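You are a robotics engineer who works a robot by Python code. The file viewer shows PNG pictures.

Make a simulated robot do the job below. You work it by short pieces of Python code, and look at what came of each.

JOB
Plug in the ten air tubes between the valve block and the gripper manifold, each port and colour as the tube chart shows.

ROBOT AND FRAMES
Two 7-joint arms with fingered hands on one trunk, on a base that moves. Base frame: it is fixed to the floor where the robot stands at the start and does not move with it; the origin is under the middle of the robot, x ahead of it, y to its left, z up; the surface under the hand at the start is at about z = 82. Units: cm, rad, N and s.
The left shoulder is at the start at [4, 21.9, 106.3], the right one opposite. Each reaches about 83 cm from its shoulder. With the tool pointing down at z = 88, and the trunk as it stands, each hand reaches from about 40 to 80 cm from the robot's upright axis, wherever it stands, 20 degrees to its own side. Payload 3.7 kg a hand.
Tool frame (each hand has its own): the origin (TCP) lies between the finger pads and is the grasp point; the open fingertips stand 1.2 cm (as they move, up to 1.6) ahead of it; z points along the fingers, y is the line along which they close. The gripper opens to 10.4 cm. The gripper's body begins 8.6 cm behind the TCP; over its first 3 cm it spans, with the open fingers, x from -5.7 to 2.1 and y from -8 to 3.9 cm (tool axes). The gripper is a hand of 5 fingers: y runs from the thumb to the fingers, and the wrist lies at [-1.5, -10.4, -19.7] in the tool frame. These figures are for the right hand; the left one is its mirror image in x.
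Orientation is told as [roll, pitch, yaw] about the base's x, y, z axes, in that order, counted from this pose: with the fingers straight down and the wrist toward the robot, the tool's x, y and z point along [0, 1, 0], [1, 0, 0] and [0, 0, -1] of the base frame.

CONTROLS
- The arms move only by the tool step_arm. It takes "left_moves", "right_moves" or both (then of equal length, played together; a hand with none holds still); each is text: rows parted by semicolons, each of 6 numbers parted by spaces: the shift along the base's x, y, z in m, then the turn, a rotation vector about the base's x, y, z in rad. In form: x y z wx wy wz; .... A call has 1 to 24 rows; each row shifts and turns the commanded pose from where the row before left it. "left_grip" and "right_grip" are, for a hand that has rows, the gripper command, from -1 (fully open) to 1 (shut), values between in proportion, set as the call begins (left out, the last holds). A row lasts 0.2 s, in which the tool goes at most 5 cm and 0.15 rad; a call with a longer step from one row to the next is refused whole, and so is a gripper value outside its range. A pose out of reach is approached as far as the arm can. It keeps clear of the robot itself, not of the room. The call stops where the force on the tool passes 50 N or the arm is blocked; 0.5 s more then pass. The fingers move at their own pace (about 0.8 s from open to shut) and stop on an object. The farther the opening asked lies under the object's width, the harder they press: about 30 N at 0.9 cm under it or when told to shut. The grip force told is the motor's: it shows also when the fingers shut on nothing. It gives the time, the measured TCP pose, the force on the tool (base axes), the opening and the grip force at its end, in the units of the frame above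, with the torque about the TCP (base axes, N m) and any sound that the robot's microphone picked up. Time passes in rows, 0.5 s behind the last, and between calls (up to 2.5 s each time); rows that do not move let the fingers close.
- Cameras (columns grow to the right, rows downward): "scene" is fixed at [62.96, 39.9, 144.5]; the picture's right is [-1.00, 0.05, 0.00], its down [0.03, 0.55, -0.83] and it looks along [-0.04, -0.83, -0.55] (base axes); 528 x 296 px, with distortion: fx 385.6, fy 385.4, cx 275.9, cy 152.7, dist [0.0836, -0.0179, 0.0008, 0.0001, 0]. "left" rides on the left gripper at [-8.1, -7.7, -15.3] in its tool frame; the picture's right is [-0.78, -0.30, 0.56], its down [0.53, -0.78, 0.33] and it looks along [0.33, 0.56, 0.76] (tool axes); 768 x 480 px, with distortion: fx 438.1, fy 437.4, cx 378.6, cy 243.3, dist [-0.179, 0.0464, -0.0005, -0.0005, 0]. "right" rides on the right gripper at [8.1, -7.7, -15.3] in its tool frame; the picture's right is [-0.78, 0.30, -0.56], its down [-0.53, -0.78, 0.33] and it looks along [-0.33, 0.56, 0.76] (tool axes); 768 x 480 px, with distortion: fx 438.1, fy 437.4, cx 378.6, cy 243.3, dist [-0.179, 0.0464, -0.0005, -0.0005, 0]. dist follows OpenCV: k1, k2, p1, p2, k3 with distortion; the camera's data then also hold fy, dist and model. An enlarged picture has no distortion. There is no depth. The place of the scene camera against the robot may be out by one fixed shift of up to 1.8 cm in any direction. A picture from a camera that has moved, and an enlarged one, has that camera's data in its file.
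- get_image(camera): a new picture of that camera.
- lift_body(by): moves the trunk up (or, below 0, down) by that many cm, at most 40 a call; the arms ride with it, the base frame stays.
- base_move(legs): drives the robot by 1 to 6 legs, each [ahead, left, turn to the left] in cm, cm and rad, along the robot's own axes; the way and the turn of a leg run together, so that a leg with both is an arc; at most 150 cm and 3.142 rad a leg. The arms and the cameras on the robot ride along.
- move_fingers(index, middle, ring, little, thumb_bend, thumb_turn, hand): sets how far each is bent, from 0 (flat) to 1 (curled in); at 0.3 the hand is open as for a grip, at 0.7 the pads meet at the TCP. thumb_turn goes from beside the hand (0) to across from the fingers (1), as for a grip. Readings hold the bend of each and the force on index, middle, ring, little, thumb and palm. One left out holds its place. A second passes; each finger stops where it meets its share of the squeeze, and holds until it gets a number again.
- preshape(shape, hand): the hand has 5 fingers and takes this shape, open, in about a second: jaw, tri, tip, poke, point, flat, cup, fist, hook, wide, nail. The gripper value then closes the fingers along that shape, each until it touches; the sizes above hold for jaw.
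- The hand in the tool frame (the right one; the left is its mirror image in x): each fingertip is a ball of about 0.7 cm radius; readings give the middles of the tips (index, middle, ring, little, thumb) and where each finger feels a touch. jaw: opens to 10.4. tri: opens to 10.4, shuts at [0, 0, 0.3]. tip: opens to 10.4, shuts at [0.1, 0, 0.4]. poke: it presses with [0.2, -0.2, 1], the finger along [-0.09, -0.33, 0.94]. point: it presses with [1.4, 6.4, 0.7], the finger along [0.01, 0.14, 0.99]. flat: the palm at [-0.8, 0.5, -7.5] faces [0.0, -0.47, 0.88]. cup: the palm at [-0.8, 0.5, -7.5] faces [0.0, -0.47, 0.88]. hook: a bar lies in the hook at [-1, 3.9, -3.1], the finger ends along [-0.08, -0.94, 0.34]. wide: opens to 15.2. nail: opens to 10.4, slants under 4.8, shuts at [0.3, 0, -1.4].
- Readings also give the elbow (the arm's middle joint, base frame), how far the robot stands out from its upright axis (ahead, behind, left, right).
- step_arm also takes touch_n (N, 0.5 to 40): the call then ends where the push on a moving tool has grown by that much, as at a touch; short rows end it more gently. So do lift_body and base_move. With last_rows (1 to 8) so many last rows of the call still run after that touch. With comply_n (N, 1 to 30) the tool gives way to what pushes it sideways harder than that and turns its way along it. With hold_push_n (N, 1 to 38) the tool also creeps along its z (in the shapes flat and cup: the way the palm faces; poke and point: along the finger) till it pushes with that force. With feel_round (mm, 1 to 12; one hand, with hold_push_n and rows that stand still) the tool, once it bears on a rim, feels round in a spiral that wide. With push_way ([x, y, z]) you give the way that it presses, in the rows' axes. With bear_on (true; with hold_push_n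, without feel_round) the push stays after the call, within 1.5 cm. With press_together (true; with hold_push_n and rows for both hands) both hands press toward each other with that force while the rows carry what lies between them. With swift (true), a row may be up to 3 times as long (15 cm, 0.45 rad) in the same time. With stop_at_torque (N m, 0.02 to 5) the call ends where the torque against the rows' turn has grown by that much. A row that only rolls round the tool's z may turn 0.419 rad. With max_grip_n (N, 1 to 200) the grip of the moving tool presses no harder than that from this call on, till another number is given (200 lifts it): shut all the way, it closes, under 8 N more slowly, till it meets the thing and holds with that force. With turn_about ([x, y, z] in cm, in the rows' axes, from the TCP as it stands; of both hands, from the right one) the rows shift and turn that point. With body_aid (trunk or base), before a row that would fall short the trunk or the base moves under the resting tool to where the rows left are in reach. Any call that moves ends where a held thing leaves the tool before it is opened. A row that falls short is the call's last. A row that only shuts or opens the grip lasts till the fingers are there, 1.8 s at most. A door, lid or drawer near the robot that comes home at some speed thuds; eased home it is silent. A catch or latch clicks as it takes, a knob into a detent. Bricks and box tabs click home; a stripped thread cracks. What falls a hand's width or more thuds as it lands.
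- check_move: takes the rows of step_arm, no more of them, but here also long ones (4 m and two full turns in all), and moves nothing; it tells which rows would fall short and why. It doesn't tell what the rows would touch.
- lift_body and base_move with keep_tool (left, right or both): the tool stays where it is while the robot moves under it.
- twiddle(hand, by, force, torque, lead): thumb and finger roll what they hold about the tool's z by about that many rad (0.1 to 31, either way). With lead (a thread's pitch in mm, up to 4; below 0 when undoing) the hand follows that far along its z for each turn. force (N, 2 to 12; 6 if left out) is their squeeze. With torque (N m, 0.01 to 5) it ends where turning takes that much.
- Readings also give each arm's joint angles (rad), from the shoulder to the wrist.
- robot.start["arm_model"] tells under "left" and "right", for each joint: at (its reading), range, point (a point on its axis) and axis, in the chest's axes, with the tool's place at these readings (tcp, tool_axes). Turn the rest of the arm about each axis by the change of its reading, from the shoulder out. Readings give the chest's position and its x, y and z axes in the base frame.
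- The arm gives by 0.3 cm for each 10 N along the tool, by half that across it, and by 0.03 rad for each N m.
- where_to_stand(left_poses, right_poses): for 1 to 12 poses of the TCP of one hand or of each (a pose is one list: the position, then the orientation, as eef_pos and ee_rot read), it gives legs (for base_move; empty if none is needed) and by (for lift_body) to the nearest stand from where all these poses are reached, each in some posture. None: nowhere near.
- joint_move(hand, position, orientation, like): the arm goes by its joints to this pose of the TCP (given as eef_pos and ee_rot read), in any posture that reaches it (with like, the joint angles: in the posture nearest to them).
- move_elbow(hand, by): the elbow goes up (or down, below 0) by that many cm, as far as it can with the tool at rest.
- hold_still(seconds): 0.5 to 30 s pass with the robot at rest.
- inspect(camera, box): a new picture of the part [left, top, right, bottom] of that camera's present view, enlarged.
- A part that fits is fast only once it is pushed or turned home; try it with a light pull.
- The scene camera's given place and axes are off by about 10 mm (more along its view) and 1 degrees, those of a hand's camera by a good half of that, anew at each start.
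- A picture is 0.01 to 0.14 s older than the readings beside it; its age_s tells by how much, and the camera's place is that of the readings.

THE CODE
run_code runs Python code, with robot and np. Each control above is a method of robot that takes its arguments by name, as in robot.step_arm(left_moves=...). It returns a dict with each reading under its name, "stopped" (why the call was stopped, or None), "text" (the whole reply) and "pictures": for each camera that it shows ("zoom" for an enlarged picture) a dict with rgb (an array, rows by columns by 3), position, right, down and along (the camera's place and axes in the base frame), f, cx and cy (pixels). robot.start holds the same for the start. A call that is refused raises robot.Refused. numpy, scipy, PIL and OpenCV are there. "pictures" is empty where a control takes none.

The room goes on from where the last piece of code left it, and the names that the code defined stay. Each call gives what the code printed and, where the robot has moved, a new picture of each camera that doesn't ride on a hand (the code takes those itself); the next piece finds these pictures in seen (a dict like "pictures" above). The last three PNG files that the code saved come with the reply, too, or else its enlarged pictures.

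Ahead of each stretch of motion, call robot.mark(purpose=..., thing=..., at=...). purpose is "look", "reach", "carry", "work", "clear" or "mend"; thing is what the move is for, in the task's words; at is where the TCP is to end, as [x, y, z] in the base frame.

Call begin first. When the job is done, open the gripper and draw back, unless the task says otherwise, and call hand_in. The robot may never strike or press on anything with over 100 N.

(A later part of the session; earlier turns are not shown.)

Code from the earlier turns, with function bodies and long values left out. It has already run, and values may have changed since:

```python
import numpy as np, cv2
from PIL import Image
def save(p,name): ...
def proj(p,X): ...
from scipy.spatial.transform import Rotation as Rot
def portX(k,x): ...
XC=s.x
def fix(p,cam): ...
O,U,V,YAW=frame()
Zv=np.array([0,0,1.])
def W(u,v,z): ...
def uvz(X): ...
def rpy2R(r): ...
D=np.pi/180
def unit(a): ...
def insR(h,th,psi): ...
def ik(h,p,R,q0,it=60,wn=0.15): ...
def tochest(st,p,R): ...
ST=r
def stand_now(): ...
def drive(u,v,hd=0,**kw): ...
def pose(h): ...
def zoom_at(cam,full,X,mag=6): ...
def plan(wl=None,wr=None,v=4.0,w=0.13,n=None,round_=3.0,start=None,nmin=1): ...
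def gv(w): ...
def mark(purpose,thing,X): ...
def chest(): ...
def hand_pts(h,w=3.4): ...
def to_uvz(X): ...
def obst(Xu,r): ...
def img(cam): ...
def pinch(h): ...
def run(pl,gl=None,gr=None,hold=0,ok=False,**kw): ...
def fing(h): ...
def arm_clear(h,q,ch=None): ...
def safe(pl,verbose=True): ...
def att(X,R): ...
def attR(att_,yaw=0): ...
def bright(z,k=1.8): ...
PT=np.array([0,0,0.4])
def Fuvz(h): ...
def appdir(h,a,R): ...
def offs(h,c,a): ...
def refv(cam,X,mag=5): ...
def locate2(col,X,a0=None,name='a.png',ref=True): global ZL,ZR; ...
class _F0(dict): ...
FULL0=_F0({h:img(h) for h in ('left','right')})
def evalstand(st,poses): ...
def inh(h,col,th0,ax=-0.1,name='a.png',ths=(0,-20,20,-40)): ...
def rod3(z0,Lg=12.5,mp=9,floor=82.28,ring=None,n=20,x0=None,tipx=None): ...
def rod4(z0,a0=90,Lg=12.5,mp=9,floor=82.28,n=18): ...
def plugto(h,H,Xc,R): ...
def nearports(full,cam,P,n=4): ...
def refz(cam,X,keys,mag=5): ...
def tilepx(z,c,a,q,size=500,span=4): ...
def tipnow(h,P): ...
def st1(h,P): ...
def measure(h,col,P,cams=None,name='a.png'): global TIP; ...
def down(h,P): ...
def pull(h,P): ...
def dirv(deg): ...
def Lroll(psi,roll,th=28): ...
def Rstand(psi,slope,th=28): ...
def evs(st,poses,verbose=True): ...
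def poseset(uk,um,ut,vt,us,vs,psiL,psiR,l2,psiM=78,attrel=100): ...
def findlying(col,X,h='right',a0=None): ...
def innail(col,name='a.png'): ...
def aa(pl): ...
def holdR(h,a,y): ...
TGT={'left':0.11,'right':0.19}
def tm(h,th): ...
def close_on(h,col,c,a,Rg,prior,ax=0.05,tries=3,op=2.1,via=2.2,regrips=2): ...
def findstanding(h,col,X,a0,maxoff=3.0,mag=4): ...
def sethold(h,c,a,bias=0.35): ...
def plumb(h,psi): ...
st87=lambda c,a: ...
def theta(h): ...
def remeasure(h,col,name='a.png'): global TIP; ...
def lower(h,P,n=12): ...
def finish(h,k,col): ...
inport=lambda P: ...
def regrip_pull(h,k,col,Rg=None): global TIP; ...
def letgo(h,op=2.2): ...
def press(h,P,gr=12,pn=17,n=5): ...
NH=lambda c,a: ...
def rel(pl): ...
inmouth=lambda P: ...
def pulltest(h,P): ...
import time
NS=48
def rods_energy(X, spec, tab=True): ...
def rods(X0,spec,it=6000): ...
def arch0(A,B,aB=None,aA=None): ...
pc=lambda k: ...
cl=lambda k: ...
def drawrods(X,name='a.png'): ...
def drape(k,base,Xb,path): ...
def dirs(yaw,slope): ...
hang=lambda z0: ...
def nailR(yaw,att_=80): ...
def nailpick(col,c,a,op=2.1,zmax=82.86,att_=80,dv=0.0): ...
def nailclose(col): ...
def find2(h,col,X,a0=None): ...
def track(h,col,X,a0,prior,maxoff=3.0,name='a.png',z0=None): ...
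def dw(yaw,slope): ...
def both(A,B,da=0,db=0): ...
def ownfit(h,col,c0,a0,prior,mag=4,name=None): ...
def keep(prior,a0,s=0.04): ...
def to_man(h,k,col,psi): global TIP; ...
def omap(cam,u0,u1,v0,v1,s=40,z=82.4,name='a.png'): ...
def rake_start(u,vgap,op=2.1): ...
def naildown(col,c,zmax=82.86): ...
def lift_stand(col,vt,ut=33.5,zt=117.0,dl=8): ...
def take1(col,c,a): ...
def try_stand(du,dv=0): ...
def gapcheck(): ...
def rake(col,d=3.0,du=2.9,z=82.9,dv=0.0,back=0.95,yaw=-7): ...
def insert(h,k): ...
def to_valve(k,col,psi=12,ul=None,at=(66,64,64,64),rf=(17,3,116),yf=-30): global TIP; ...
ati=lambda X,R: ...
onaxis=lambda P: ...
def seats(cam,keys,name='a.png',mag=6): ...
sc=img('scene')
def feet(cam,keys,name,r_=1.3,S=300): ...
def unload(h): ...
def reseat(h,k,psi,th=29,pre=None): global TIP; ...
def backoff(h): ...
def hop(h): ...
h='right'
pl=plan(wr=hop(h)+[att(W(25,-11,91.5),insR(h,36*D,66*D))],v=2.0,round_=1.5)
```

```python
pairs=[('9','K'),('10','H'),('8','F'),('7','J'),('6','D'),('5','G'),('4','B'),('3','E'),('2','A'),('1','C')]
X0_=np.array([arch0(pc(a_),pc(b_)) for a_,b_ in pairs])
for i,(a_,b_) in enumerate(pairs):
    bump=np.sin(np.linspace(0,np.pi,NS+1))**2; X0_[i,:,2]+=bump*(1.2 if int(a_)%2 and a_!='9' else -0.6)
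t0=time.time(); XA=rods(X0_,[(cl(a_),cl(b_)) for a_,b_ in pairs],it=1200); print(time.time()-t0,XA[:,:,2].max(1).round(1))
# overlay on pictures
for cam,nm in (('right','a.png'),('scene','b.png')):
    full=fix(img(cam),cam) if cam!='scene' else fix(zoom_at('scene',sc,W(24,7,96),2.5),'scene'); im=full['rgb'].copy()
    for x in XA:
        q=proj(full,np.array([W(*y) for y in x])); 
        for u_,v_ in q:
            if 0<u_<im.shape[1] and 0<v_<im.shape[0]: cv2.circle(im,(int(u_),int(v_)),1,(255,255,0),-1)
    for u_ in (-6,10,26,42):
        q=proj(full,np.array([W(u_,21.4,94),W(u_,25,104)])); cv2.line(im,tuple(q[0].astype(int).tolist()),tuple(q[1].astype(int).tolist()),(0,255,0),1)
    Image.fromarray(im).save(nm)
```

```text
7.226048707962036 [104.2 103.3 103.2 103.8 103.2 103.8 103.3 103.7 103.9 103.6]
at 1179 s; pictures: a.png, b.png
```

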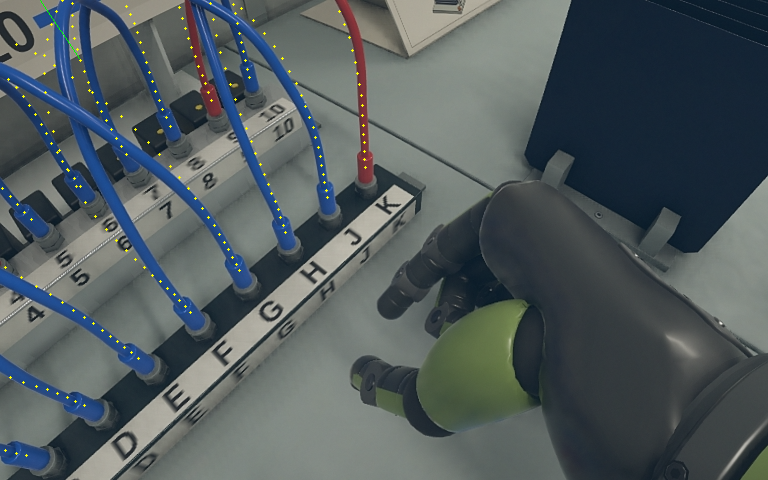

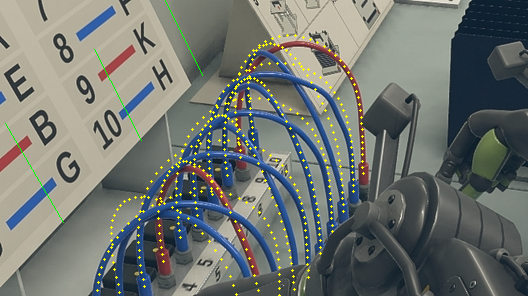

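```python
P8=portX('8',XC)
def dense_hand(h,w=2.0):
    P=hand_pts(h,w); ch=[(0,2),(2,3),(3,11),(1,4),(4,5),(5,14),(6,9),(7,10),(6,11),(7,12),(8,12),(11,12),(12,13),(13,14),(14,15),(13,15),(15,16)]
    return np.vstack([P]+[P[i]+t*(P[j]-P[i]) for i,j in ch for t in (0.33,0.66)])
HD=dense_hand('left'); RP=XA.reshape(-1,3); RI=np.repeat(np.arange(10),NS+1)
def hand_eval(p,R):
    X=to_uvz(p+HD[:,:3]@R.T); d=np.linalg.norm(X[:,None]-RP[None],axis=2)-HD[:,3:]-0.3
    ov={pairs[i][0]:round(-d[:,RI==i].min(),1) for i in range(10) if d[:,RI==i].min()<0}
    n=unit([0,-1,0.36]); dz=X-[0,21.4,94]; s=dz@unit([0,0.36,1]); dc=np.where(s>0,dz@n,np.hypot(dz[:,1],dz[:,2]))-HD[:,3]
    return ov,round(dc.min(),1)
for psi in (-90,-75,-60,-45):
    for th in (5,10,16):
        Rg=insR('left',th*D,psi*D); p,R=att(P8+1.7*Zv,Rg); ov,dc=hand_eval(p,R); out=[]
        for ur in (14,22,28):
            st=(ur,-58.85,-0.26,119.6); pc_,Rc_2=tochest(st,p,R); q,e,pts=ik('left',pc_,Rc_2,np.array([1.5,0.4,-1.5,0.8,1.2,-0.5,0.3]),it=80); out.append((round(e,1),round(q[3],2)))
        print(psi,th,ov,'chart',dc,'wrist',uvz(p+R@[1.5,-10.4,-19.7]).round(0),out,q.round(2))
```

```text
-90 5 {'9': np.float64(0.5), '7': np.float64(0.8), '5': np.float64(0.3)} chart 2.6 wrist [ 18.  16. 110.] [(np.float64(9.8), np.float64(0.03)), (np.float64(7.2), np.float64(0.09)), (np.float64(6.6), np.float64(0.43))] [ 1.33  0.29 -1.15  0.43  1.8  -1.32 -1.28]
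-90 10 {'9': np.float64(0.4), '7': np.float64(0.3)} chart 2.1 wrist [ 18.  18. 110.] [(np.float64(11.4), np.float64(0.03)), (np.float64(8.9), np.float64(0.05)), (np.float64(7.7), np.float64(0.06))] [ 1.4   0.13 -1.12  0.06  1.81 -1.43 -1.42]
-90 16 {'9': np.float64(0.2)} chart 0.9 wrist [ 18.  20. 109.] [(np.float64(13.2), np.float64(0.03)), (np.float64(10.9), np.float64(0.03)), (np.float64(9.7), np.float64(0.07))] [ 1.4   0.14 -1.18  0.07  1.89 -1.49 -1.36]
-75 5 {'9': np.float64(0.1), '7': np.float64(1.4)} chart 2.4 wrist [ 17.  13. 110.] [(np.float64(7.3), np.float64(0.03)), (np.float64(4.6), np.float64(0.04)), (np.float64(4.0), np.float64(0.47))] [ 1.31  0.31 -1.12  0.47  1.72 -1.17 -1.04]
-75 10 {'7': np.float64(1.2)} chart 1.9 wrist [ 17.  15. 110.] [(np.float64(8.6), np.float64(0.03)), (np.float64(6.1), np.float64(0.03)), (np.float64(4.8), np.float64(0.09))] [ 1.39  0.15 -1.12  0.09  1.82 -1.28 -1.21]
-75 16 {'7': np.float64(0.7)} chart 1.1 wrist [ 16.  17. 109.] [(np.float64(10.3), np.float64(0.03)), (np.float64(7.9), np.float64(0.03)), (np.float64(6.8), np.float64(0.03))] [ 1.39  0.14 -1.12  0.03  1.85 -1.37 -1.19]
-60 5 {'7': np.float64(1.0), '6': np.float64(0.2), '5': np.float64(0.2)} chart 2.6 wrist [ 17.  11. 110.] [(np.float64(5.5), np.float64(0.48)), (np.float64(2.0), np.float64(0.03)), (np.float64(0.4), np.float64(0.13))] [ 1.37  0.15 -0.93  0.13  1.52 -1.1  -0.97]
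-60 10 {'7': np.float64(1.2), '6': np.float64(0.3)} chart 2.1 wrist [ 17.  12. 110.] [(np.float64(6.6), np.float64(0.5)), (np.float64(3.2), np.float64(0.03)), (np.float64(2.0), np.float64(0.03))] [ 1.39  0.12 -1.01  0.03  1.67 -1.16 -1.01]
-60 16 {'7': np.float64(1.2), '6': np.float64(0.1)} chart 1.3 wrist [ 16.  14. 109.] [(np.float64(8.0), np.float64(0.49)), (np.float64(4.8), np.float64(0.03)), (np.float64(3.6), np.float64(0.03))] [ 1.38  0.14 -1.05  0.03  1.77 -1.23 -0.99]
-45 5 {'7': np.float64(0.8), '6': np.float64(0.3), '5': np.float64(1.0)} chart 3.1 wrist [ 18.   8. 110.] [(np.float64(3.3), np.float64(0.43)), (np.float64(0.0), np.float64(0.42)), (np.float64(0.0), np.float64(0.65))] [ 1.27  0.36 -1.13  0.65  1.43 -0.96 -0.36]
-45 10 {'7': np.float64(0.7), '6': np.float64(0.9), '5': np.float64(1.2)} chart 2.6 wrist [ 17.   9. 110.] [(np.float64(4.0), np.float64(0.43)), (np.float64(0.2), np.float64(0.13)), (np.float64(0.0), np.float64(0.49))] [ 1.28  0.3  -1.04  0.49  1.5  -1.01 -0.48]
-45 16 {'7': np.float64(0.7), '6': np.float64(1.1), '5': np.float64(1.2)} chart 2.0 wrist [ 16.  11. 109.] [(np.float64(5.0), np.float64(0.43)), (np.float64(5.0), np.float64(0.03)), (np.float64(0.3), np.float64(0.13))] [ 1.35  0.17 -0.89  0.13  1.54 -1.07 -0.71]
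at 1179 s; pictures: none, as the robot has not moved
```

```python
for psi,th in ((-50,7),(-45,8),(-40,8),(-35,8)):
    Rg=insR('left',th*D,psi*D); G=P8+1.7*Zv; sw={}; dcs=[]
    for t in np.linspace(0,17,18):
        X=G+t*Zv+min(t,4)*0.22*V+t*0.08*V-t*0.05*U; ov,dc=hand_eval(*att(X,Rg)); dcs.append(dc)
        for k_,v_ in ov.items(): sw[k_]=max(sw.get(k_,0),float(v_))
    out=[]
    for ur,cz in ((24,119.6),(28,119.6),(24,114),(28,114)):
        st=(ur,-58.85,-0.26,cz); pc_,Rc_2=tochest(st,*att(G-0.8*Zv,Rg)); q,e,pts=ik('left',pc_,Rc_2,np.array([1.3,0.4,-1.2,0.8,1.4,-0.9,-0.2]),it=80); out.append((ur,cz,round(float(e),1),round(float(q[3]),2)))
    print(psi,th,sw,'chart',min(dcs),out)
Rg=insR('left',8*D,-42*D); p,R=att(P8+1.7*Zv,Rg)
rpy=Rot.from_matrix(R@rpy2R([0,0,0]).T).as_euler('xyz'); print(np.abs(rpy2R(rpy)-R).max())
print(robot.where_to_stand(left_poses=[[*map(float,p),*map(float,rpy)]])['text'][:400])
```

```text
-50 7 {'7': 1.3, '6': 0.6, '5': 0.8} chart 2.7 [(24, 119.6, 0.1, 0.13), (28, 119.6, 0.0, 0.43), (24, 114, 0.0, 0.41), (28, 114, 0.0, 0.56)]
-45 8 {'7': 1.3, '6': 0.7, '5': 1.1} chart 2.8 [(24, 119.6, 0.0, 0.38), (28, 119.6, 0.0, 0.54), (24, 114, 0.0, 0.53), (28, 114, 0.0, 0.65)]
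-40 8 {'7': 1.3, '6': 0.6, '5': 1.3} chart 3.0 [(24, 119.6, 0.0, 0.53), (28, 119.6, 0.0, 0.65), (24, 114, 0.0, 0.64), (28, 114, 0.0, 0.74)]
-35 8 {'8': 0.1, '7': 1.4, '6': 0.8, '5': 1.5} chart 3.0 [(24, 119.6, 0.0, 0.63), (28, 119.6, 0.0, 0.74), (24, 114, 0.0, 0.72), (28, 114, 0.0, 0.82)]
2.220446049250313e-16
legs: [[7.5, -7.5, 0.0], [0.0, 0.0, -0.524]]
by: 0.0
at 1179 s; pictures: scene
```

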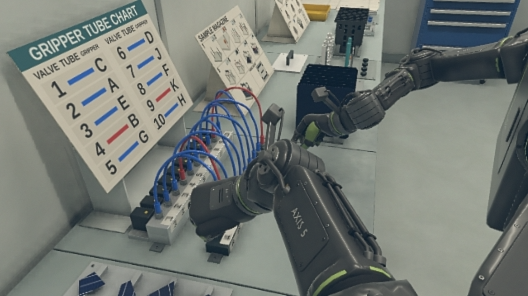

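```python
R8=insR('left',8*D,-42*D); G8=P8+1.7*Zv
wl=[att(W(-7,-4,108),insR('left',20*D,-8*D)),att(W(0,2,111),R8)]
wr=[att(W(22,-20,102),attR(100,-35)),att(W(19,-23,111),attR(85,-5))]
pl=plan(wl=wl,wr=wr,v=2.8,round_=4); ok=safe(pl); cl_=aa(pl); print(ok,cl_)
if ok and cl_[0]>4:
    mark('mend','press valve plug 8 home, lifting the hands for a side step',W(22.6,2,111)); run(pl)
    s=stand_now(); ch=(chest()[0]+(27-s[0])*U,chest()[1]); p,R=pose('right'); HPn=hand_pts('right')
    print([np.round(arm_clear('right',np.array(ST['right_joint angles']),(chest()[0]+d*U,chest()[1]))[:2],1) for d in (0,8,16,23)],[np.round(obst(to_uvz(p+d*U+HPn[:,:3]@R.T),HPn[:,3]),1) for d in (0,12,23)])
    p,R=pose('left'); print([hand_eval(p+d*U,R) for d in (0,8,16,23)], ST['stands out'])
```

```text
left rows 12 arm clr wafer/table [62.4 29. ] hand clr wafer/chart/tent [49.3 20.2 53. ] err 0.0 q [ 1.7   0.82 -1.41  1.47  1.63 -1.18  0.23] elbow [-31. -22. 123.]
right rows 12 arm clr wafer/table [10.3 18. ] hand clr wafer/chart/tent [18.1 29.6 34. ] err 0.0 q [ 1.84  0.51 -1.39  2.23  1.29 -1.73  1.48] elbow [ 47. -37. 128.]
True (16.8, 7)
[array([23.8, 36.6]), array([23.7, 36.6]), array([23.7, 36.6]), array([23.7, 36.6])] [array([29.8, 44.3, 45.7]), array([20.6, 44.3, 38. ]), array([13.2, 44.4, 32.8])]
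[({}, np.float64(20.2)), ({}, np.float64(20.2)), ({}, np.float64(20.2)), ({}, np.float64(20.2))] [63.4, 31.7, 50.9, 41.9]
at 1182 s; pictures: scene
```

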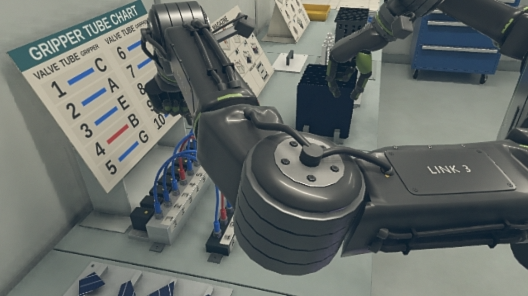

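```python
mark('mend','press valve plug 8 home, stepping right',W(22.6,2,111))
s=stand_now(); r=drive(27,-58.85,s[2]); print(pinch('left').round(1),pinch('right').round(1))
X1=G8+17*Zv+2.2*V-0.85*U
pl=plan(wl=[att(W(26,10,110.5),R8),att(X1,R8)],v=2.2,round_=2); ok=safe(pl); cl_=aa(pl); print(ok,cl_,hand_eval(*att(X1,R8)))
if ok and cl_[0]>3 and not r['stopped']:
    mark('reach','valve plug 8',G8); run(pl,gl=gv(2.0),hold=1)
    FULL0['left']=img('left'); f=fix(FULL0['left'],'left'); im=f['rgb'].copy()
    for x in XA:
        for u_,v_ in proj(f,np.array([W(*y) for y in x])):
            if 0<u_<im.shape[1] and 0<v_<im.shape[0]: cv2.circle(im,(int(u_),int(v_)),1,(255,255,0),-1)
    q=proj(f,np.array([W(u_,21.4,94) for u_ in np.arange(8,34,2.)])); [cv2.circle(im,(int(a_),int(b_)),2,(0,255,0),-1) for a_,b_ in q if abs(a_)<2000 and abs(b_)<2000]
    Image.fromarray(im).save('a.png'); FULL0['right']=img('right'); save(FULL0['right'],'b.png')
```

```text
drive None [ 27.12 -58.82  -0.26 119.82]
[ 22.5   2.1 110.9] [ 41.7 -22.6 110.9]
left rows 9 arm clr wafer/table [39.1 31.4] hand clr wafer/chart/tent [28.9  6.5 25.2] err 0.0 q [ 1.65  0.24 -1.36  0.34  1.74 -1.17 -0.39] elbow [  9. -18. 123.]
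True (17.5, 8) ({}, np.float64(6.5))
at 1187 s; pictures: scene, a.png, b.png
```

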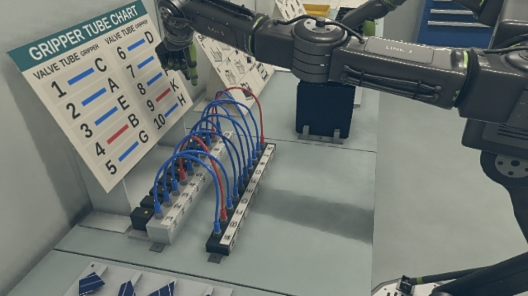

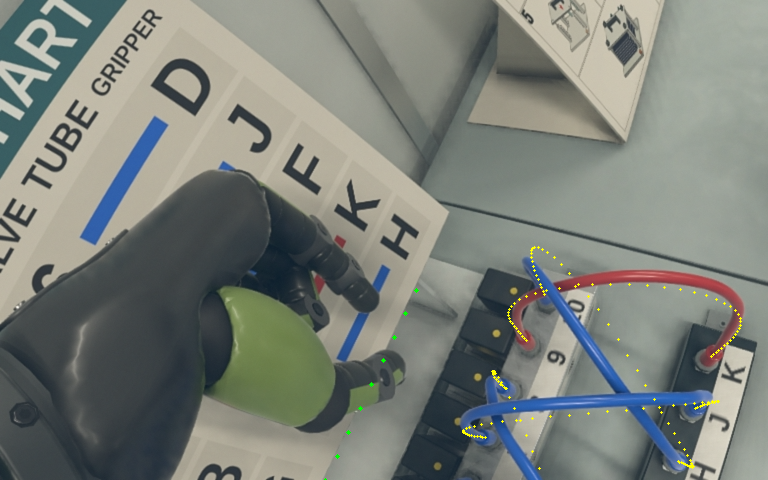

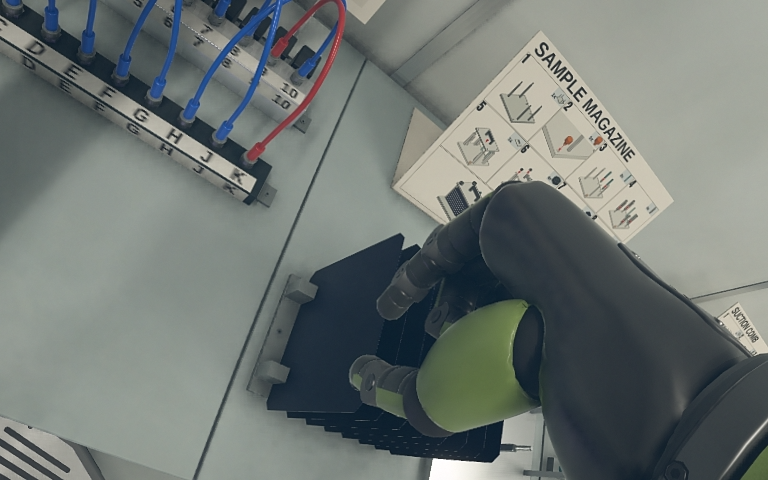

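```python
import inspect as _i
print(pinch('left'), uvz(pinch('left')), uvz(P8), uvz(G8))
```

```text
[ 27.362  15.338 107.203] [-21.127 -53.952 107.203] [28.019 13.013 88.337] [28.019 13.013 90.037]
at 1187 s; pictures: none, as the robot has not moved
```

```python
R8=insR('left',8*D,-42*D)
for t in [17,14,11,8,6,4,3,2,1,0]:
    X=G8+t*Zv+(min(t,4)*0.22+t*0.08)*V-t*0.05*U
    p,R=att(X,R8); print(t,hand_eval(p,R))
print(pose('left')[1].round(3),R8.round(3))
FULL0['left']=img('left'); Image.fromarray(FULL0['left']['rgb']).save('a.png')
FULL0['scene']=img('scene'); Image.fromarray(FULL0['scene']['rgb']).resize((1056,592)).save('b.png')
FULL0['right']=img('right'); Image.fromarray(FULL0['right']['rgb']).save('c.png')
print(Fuvz('left'))
```

```text
17 ({}, np.float64(6.4))
14 ({}, np.float64(5.6))
11 ({}, np.float64(4.8))
8 ({}, np.float64(4.1))
6 ({'7': np.float64(0.4)}, np.float64(3.5))
4 ({'7': np.float64(1.3)}, np.float64(3.0))
3 ({'7': np.float64(1.3)}, np.float64(2.9))
2 ({'7': np.float64(1.1)}, np.float64(2.9))
1 ({'7': np.float64(0.9), '5': np.float64(0.4)}, np.float64(2.9))
0 ({'7': np.float64(0.6), '6': np.float64(0.7), '5': np.float64(1.3)}, np.float64(2.9))
[[ 0.847  0.518 -0.118]
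 [ 0.513 -0.855 -0.072]
 [-0.139 -0.    -0.99 ]] [[ 0.847  0.518 -0.119]
 [ 0.513 -0.855 -0.072]
 [-0.139  0.    -0.99 ]]
Traceback (most recent call last):
  File "code407", line 7, in <module>
    FULL0['scene']=img('scene'); Image.fromarray(FULL0['scene']['rgb']).resize((1056,592)).save('b.png')
                                                 ~~~~~^^^^^^^^^
  File "code169", line 9, in __getitem__
    f=dict(dict.__getitem__(s,h)); f.update(cam_from_tcp(h,*pose(h))); return f
                                                            ~~~~^^^
  File "code15", line 13, in pose
    def pose(h): return np.array(ST[h+'_eef_pos']),rpy2R(ST[h+'_ee_rot'])
                                 ~~^^^^^^^^^^^^^^
KeyError: 'scene_eef_pos'
at 1187 s; pictures: a.png
```

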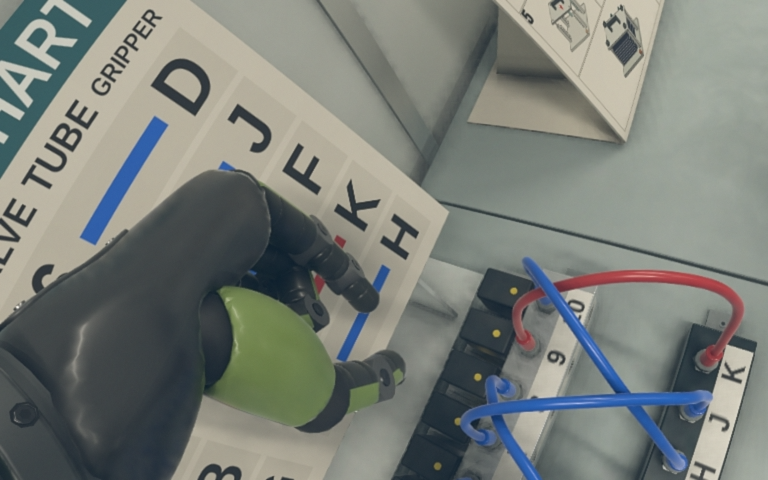

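```python
def path8(t): return G8+t*Zv+(min(t,4)*0.22+t*0.08)*V-t*0.05*U
mark('reach','plug in port 8',G8)
pl=plan(wl=[att(path8(t),R8) for t in [11,8,5]],v=2.5,round_=1.0)
print(safe(pl))
r=run(pl,hold=1,touch_n=3)
print(pinch('left'),Fuvz('left'),fing('left') if True else '')
FULL0['left']=img('left'); Image.fromarray(FULL0['left']['rgb']).save('a.png')
z=zoom_at('left',FULL0['left'],G8+1.5*Zv,2.5); Image.fromarray(bright(z,1.3)).save('b.png')
```

```text
left rows 7 arm clr wafer/table [33.7 25.3] hand clr wafer/chart/tent [25.2  3.3 24.1] err 0.0 q [ 1.43  0.33 -1.34  0.56  1.67 -0.97 -0.33] elbow [  6. -18. 116.]
True
left tips [[-0.02, 1.71, 0.44], [0.15, -1.76, 0.32]] F [0.1, 0.0, 0.0, 0.0, 0.1, 0.0] touch None pinch [27.74 14.23 95.23] touch z []
[27.738 14.23  95.233] [0.354 0.211 2.   ] None
at 1192 s; pictures: scene, a.png, b.png
```

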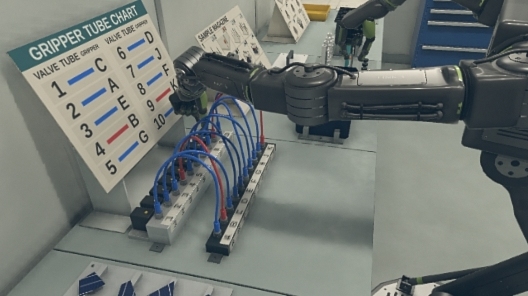

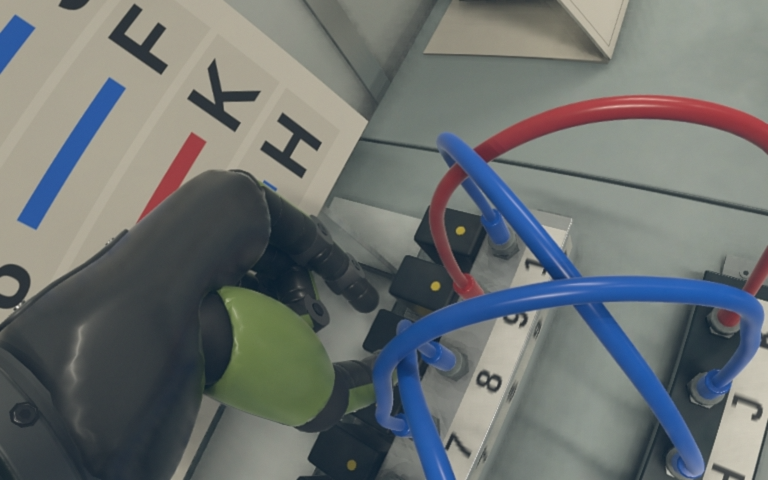

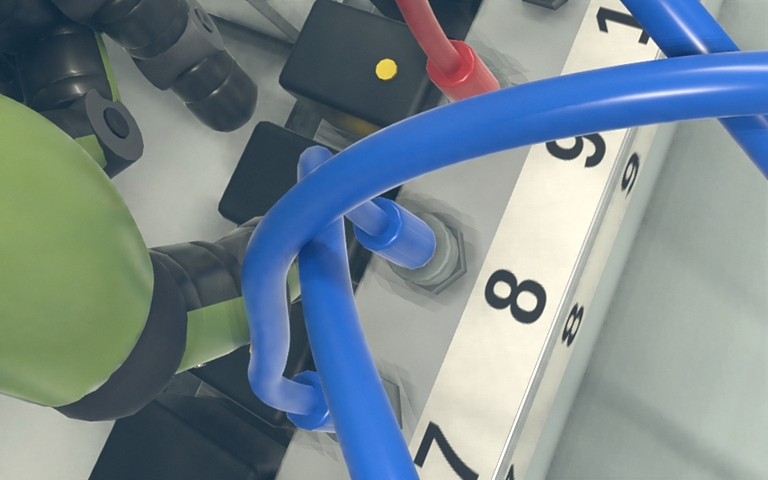

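```python
pl=plan(wl=[att(path8(t),R8) for t in [4,2]],v=1.0,round_=0.6)
r=run(pl,hold=1,touch_n=3)
print(pinch('left'),Fuvz('left')); fing('left')
FULL0['left']=img('left'); Image.fromarray(FULL0['left']['rgb']).save('a.png')
z=zoom_at('left',FULL0['left'],G8+1.0*Zv,2.5); Image.fromarray(bright(z,1.3)).save('b.png')
```

```text
[27.903 13.506 91.953] [1.272 1.323 2.5  ]
left tips [[-0.02, 1.71, 0.44], [0.0, -1.9, 0.36]] F [0.0, 0.1, 0.0, 0.0, 0.1, 0.0] touch None pinch [27.9  13.51 91.95] touch z []
at 1194 s; pictures: scene, a.png, b.png
```

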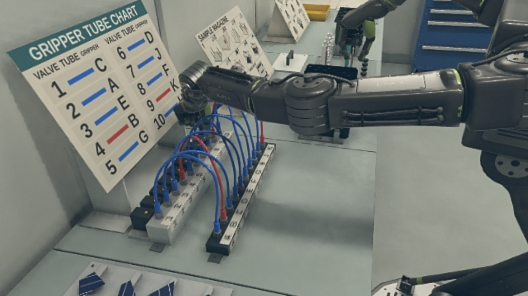

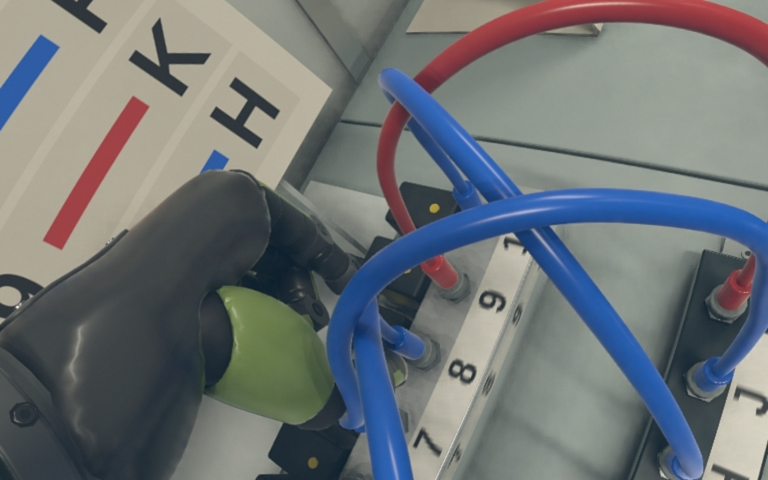

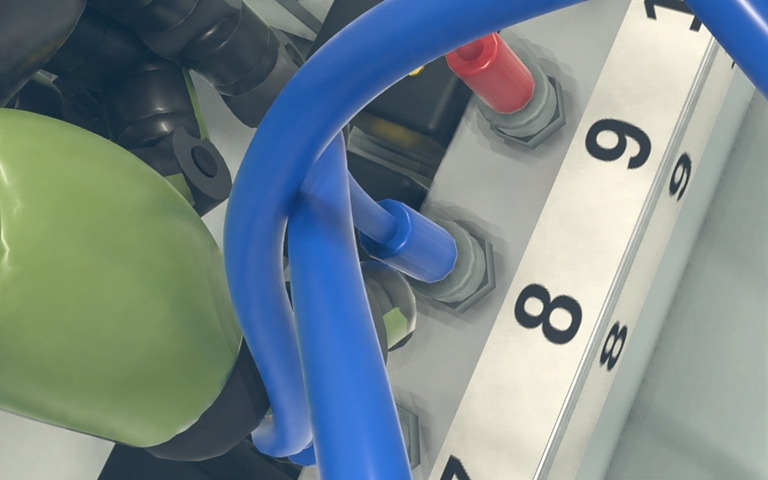

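```python
pl=plan(wl=[att(path8(0),R8)],v=0.7)
r=run(pl,hold=1,touch_n=3)
print(pinch('left'),Fuvz('left')); fing('left')
FULL0['left']=img('left'); Image.fromarray(FULL0['left']['rgb']).save('a.png')
z=zoom_at('left',FULL0['left'],G8,3); Image.fromarray(bright(z,1.3)).save('b.png')
P=P8; c=P+1.6*Zv
c,a,inf=ownfit('left','blue',c,-Zv,lambda c,a:np.r_[(c[2]-P[2]-1.6)/0.03,a[:2]/0.03],name='c.png'); print(uvz(c),offs('left',c,-Zv),inf['n'])
```

```text
[27.935 12.982 90.274] [ 1.131 -0.286  2.4  ]
left tips [[-0.02, 1.71, 0.44], [-0.04, -1.85, 0.27]] F [0.1, 0.0, 0.0, 0.0, 0.0, 0.0] touch None pinch [27.94 12.98 90.27] touch z []
[28.064 12.919 89.937] [0.287 0.13  0.041] [99]
at 1195 s; pictures: scene, a.png, b.png, c.png
```

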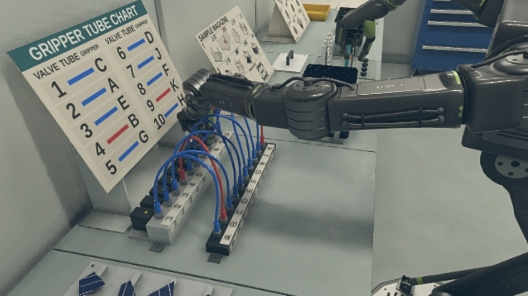

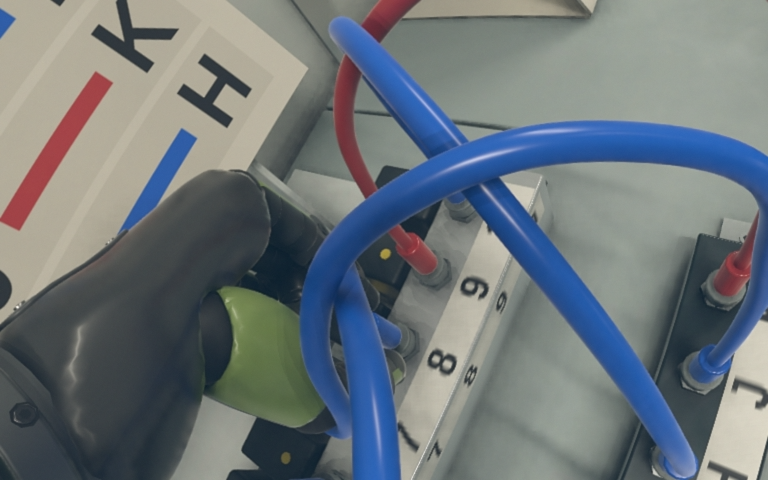

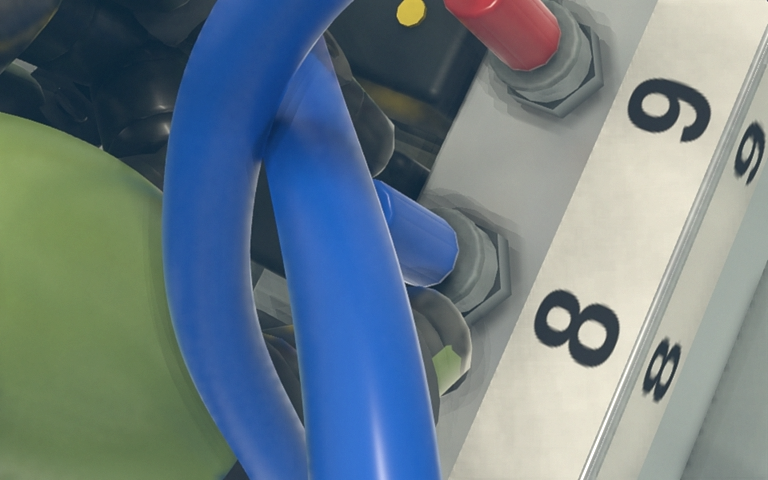

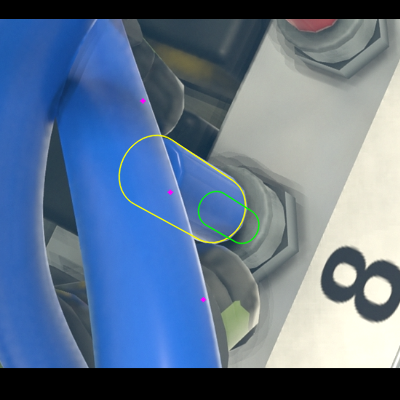

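```python
h='left'; p,R=pose(h); TIP=R.T@(P-0.7*Zv-p); mark('work','press plug home in port 8',G8-0.3*Zv)
run({h:np.zeros((2,6))},max_grip_n=12,ok=True,gl=1); st1(h,P); fing(h)
FULL0['left']=img('left')
z=zoom_at('left',FULL0['left'],P+0.5*Zv,5); Image.fromarray(bright(z,1.4)).save('a.png')
```

```text
1196.9 tip [ 0.04  0.02 -0.72] F [0.6 0.3 3.1] grip 12.1 [11.6, 0.0, 0.1, 0.0, 11.1, 0.0] (-0.12, 0.08) x -0.15 0.07
left tips [[-0.15, 1.01, 0.42], [0.07, -1.05, 0.35]] F [11.6, 0.0, 0.1, 0.0, 11.1, 0.0] touch [[-0.02, 0.58, 0.41], None, None, None, [-0.07, -0.47, 0.25]] pinch [27.97 12.99 90.25] touch z [np.float64(90.2), np.float64(90.36)]
at 1197 s; pictures: scene, a.png
```

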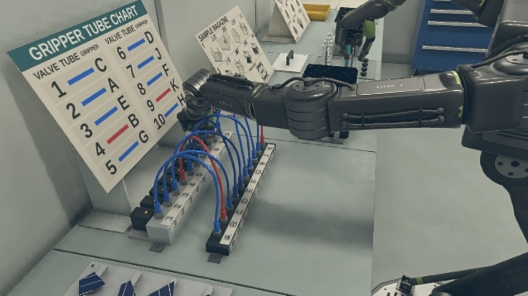

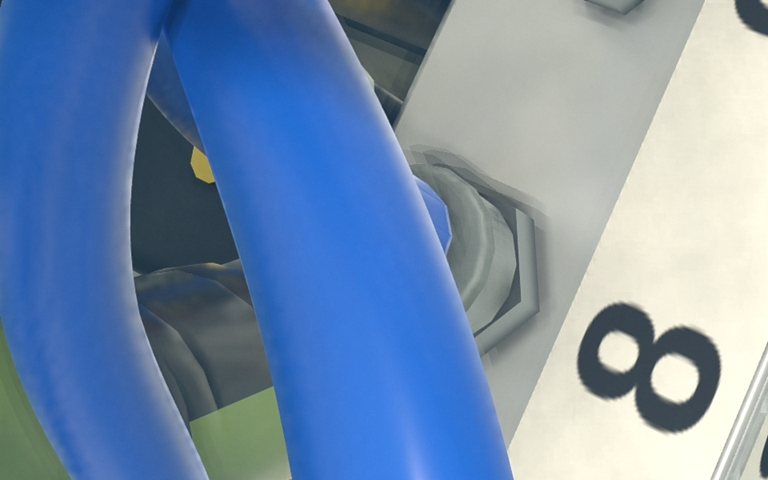

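```python
r=run({h:np.tile([0,0,-0.0028,0,0,0],(4,1))},hold=1,ok=True); st1(h,P); fing(h)
FULL0['left']=img('left')
z=zoom_at('left',FULL0['left'],P+0.5*Zv,5); Image.fromarray(bright(z,1.4)).save('a.png')
```

```text
1198.0 tip [ 0.24  0.05 -1.19] F [-0.2 -1.5 14.1] grip 11.8 [12.1, 0.0, 0.1, 0.1, 14.1, 0.0] (-0.04, 0.13) x -0.15 0.0
left tips [[-0.15, 1.01, 0.42], [0.0, -1.03, 0.24]] F [12.1, 0.0, 0.1, 0.1, 14.1, 0.0] touch [[-0.11, 0.62, 0.42], None, None, None, [-0.1, -0.68, 0.33]] pinch [28.17 13.01 89.78] touch z [np.float64(89.73), np.float64(89.82)]
at 1198 s; pictures: scene, a.png
```

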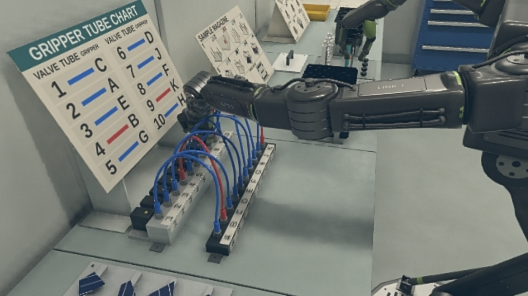

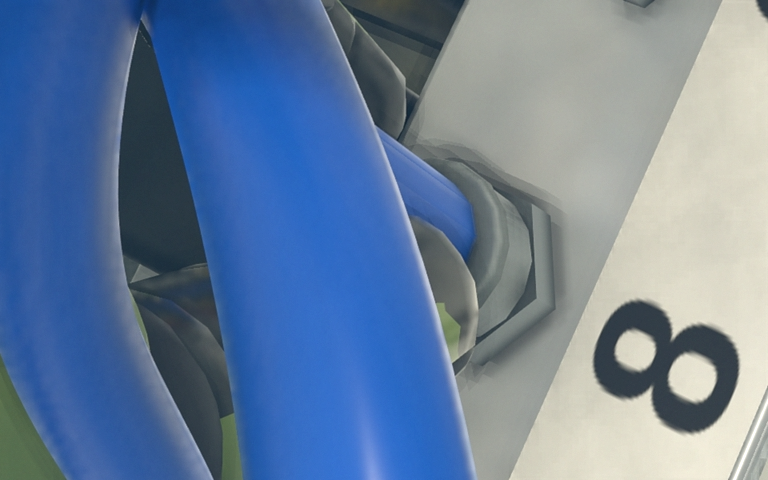

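```python
mark('clear','plug in port 8',path8(17))
unload('left'); fing('left')
pl=plan(wl=[att(path8(t),R8) for t in [2,4,6]],v=1.5,round_=0.6)
r=run(pl,touch_n=4)
print(pinch('left'),Fuvz('left')); fing('left')
FULL0['left']=img('left'); Image.fromarray(FULL0['left']['rgb']).save('a.png')
feet('left',['6','7','8','9','10','H','J','K'],'b.png')
```

```text
[0.3 1.4 2.8]
left tips [[0.03, 1.73, 0.42], [-0.03, -2.05, 0.27]] F [0.0, 0.0, 0.0, 0.0, 0.0, 0.0] touch None pinch [27.99 12.97 89.78] touch z []
[27.649 14.456 96.073] [-0.135  0.795 -0.6  ]
left tips [[0.03, 1.73, 0.42], [0.0, -1.82, 0.29]] F [0.0, 0.0, 0.0, 0.0, 0.0, 0.1] touch None pinch [27.65 14.46 96.07] touch z []
at 1204 s; pictures: scene, a.png, b.png
```

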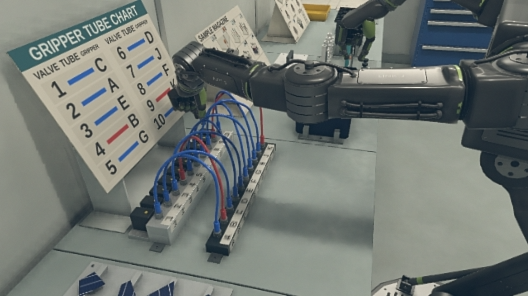

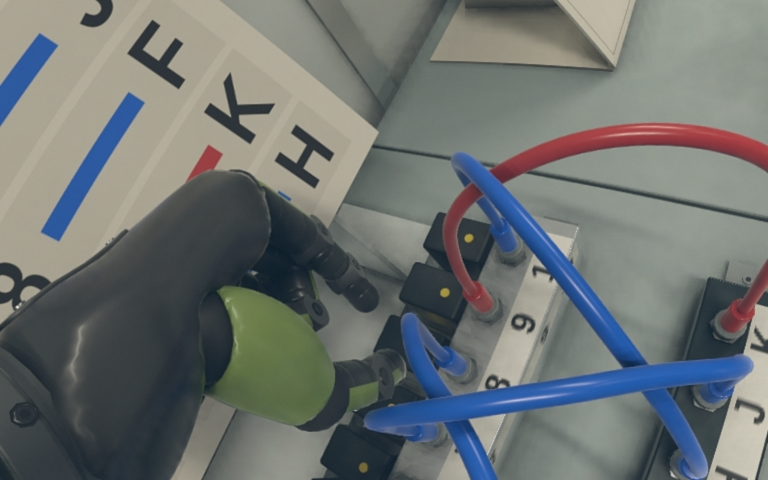

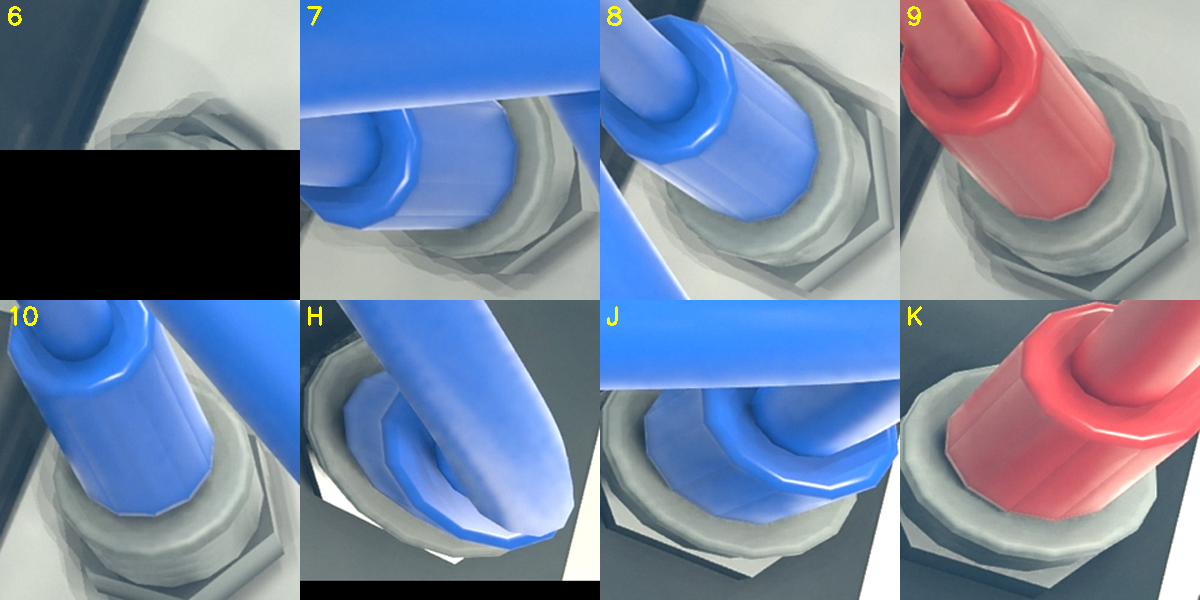

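```python
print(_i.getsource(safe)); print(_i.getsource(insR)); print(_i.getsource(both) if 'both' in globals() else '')
print(stand_now() if callable(stand_now) else stand_now)
print(pinch('right'), ST['right_ee_rot'], ST['left_ee_rot'])
for tgt_,th,psi in [((12,-16,111),15,-30),((14,-14,110),20,-20),((10,-18,108),25,-10)]:
    Rf=insR('left',th*D,psi*D)
    pl=plan(wl=[att(path8(14),R8),att(W(24,8,109),R8),att(W(*tgt_),Rf)],v=3.5,round_=3)
    print(tgt_,safe(pl))
```

```text
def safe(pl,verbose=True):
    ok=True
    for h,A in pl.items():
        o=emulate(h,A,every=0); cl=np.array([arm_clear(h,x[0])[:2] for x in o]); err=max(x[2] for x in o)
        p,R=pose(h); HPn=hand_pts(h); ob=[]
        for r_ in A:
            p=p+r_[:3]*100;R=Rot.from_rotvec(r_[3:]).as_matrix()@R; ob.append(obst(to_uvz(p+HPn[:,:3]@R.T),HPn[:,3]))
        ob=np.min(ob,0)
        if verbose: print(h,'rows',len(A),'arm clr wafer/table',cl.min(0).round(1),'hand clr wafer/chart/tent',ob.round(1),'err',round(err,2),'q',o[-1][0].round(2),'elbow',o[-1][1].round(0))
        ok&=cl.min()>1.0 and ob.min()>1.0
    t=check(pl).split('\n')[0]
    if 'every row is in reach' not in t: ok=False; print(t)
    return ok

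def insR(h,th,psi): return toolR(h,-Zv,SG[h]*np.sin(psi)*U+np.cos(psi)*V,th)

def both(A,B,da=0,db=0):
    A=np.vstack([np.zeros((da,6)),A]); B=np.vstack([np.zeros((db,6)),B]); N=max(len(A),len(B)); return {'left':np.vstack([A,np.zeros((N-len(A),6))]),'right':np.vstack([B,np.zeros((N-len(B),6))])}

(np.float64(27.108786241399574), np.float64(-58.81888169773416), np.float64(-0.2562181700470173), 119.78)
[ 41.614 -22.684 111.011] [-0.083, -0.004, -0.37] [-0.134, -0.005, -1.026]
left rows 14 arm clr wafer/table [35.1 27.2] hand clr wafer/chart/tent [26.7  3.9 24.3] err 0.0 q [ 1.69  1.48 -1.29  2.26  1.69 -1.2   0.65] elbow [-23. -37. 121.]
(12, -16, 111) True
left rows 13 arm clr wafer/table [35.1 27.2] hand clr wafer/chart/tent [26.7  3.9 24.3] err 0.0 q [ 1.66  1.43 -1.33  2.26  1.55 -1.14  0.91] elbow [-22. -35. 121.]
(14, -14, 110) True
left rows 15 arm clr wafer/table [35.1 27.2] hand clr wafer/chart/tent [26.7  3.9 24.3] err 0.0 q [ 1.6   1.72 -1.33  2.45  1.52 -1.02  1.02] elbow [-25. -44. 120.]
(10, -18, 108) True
at 1204 s; pictures: scene
```

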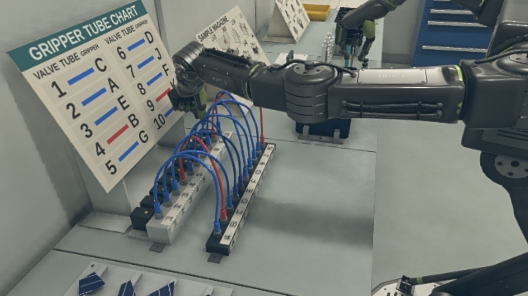

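```python
print(RP[:,2].max())
Rf=insR('left',20*D,-20*D); Rm=insR('left',11*D,-36*D)
mark('clear','air tubes',W(14,-14,110))
pl=plan(wl=[att(path8(16),R8),att(W(21,5,109.5),Rm)],v=3.5,round_=3)
print(safe(pl)); r=run(pl,hold=0)
print(pinch('left'),Fuvz('left'))
FULL0['left']=img('left'); Image.fromarray(FULL0['left']['rgb']).save('a.png')
feet('left',['5','6','7','8','9','10','E','F','G','H','J','K'],'b.png')
```

```text
104.18356211753752
left rows 8 arm clr wafer/table [35.  27.1] hand clr wafer/chart/tent [26.6  3.9 24.3] err 0.0 q [ 1.65  0.82 -1.39  1.37  1.62 -1.15  0.24] elbow [ -9. -21. 122.]
True
[ 21.115   4.9   109.597] [0.584 0.489 0.1  ]
at 1206 s; pictures: scene, a.png, b.png
```

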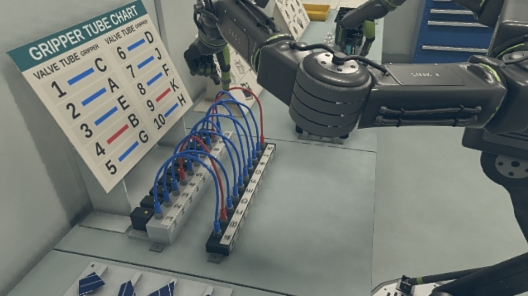

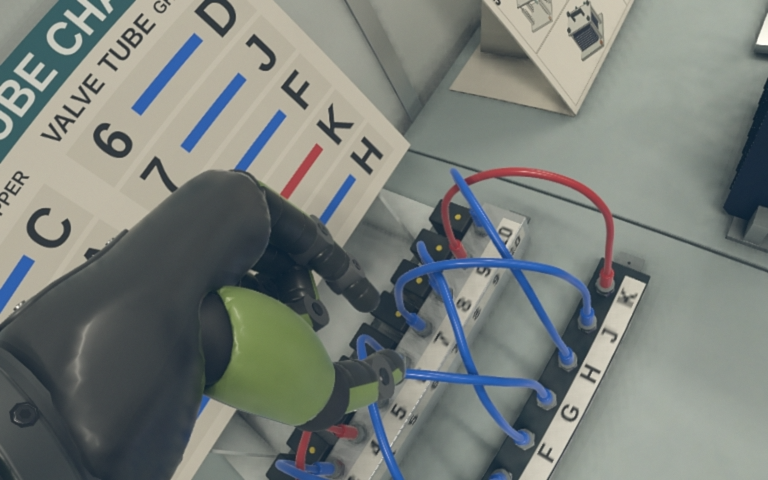

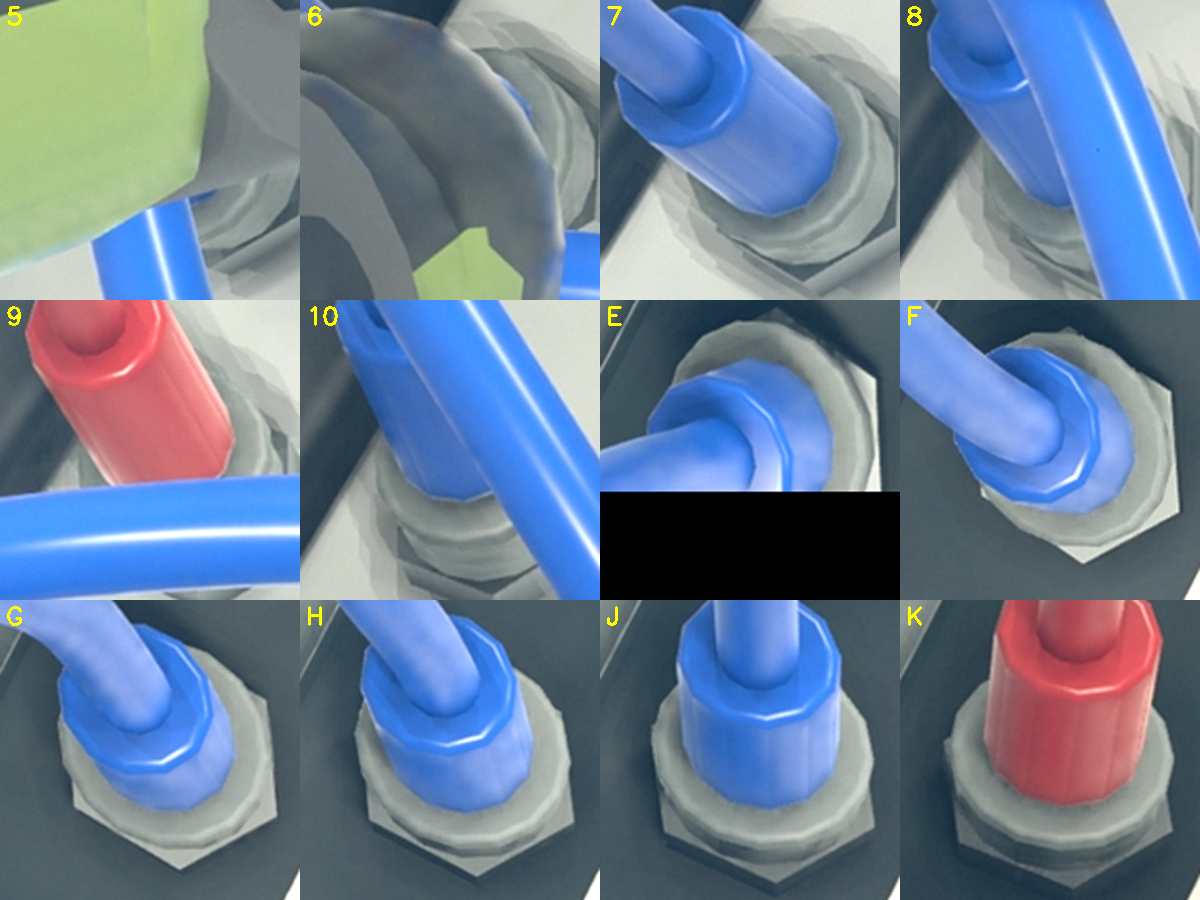

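```python
pr,Rr=pose('right')
pl=plan(wl=[att(W(10,-15,110),Rf)],wr=[(pr-3*V+1.0*Zv-1.0*U,Rr)],v=3.5)
print(safe(pl))
mark('clear','air tubes',W(10,-15,110))
r=run(pl,gl=-1,gr=-1,hold=1)
print(pinch('left'),Fuvz('left'),pinch('right'),Fuvz('right'))
FULL0['left']=img('left'); Image.fromarray(FULL0['left']['rgb']).save('a.png')
FULL0['right']=img('right'); Image.fromarray(FULL0['right']['rgb']).save('b.png')
z=robot.inspect(camera='scene',box=[110,70,320,270])['pictures']['zoom']; Image.fromarray(z['rgb']).resize((1050,1000),Image.LANCZOS).save('c.png')
```

```text
left rows 8 arm clr wafer/table [44.7 30.4] hand clr wafer/chart/tent [31.  18.3 33.1] err 0.0 q [ 1.76  1.56 -1.42  2.26  1.64 -1.12  0.76] elbow [-24. -39. 120.]
right rows 8 arm clr wafer/table [24.2 36.9] hand clr wafer/chart/tent [13.5 44.3 32.9] err 0.0 q [ 2.02  0.51 -1.49  2.3   1.41 -1.63  1.59] elbow [ 69. -39. 132.]
True
[  9.878 -14.769 110.071] [ 0.919  0.068 -0.1  ] [ 40.63  -25.759 112.031] [-0.307  0.325  0.4  ]
at 1211 s; pictures: scene, a.png, b.png, c.png
```

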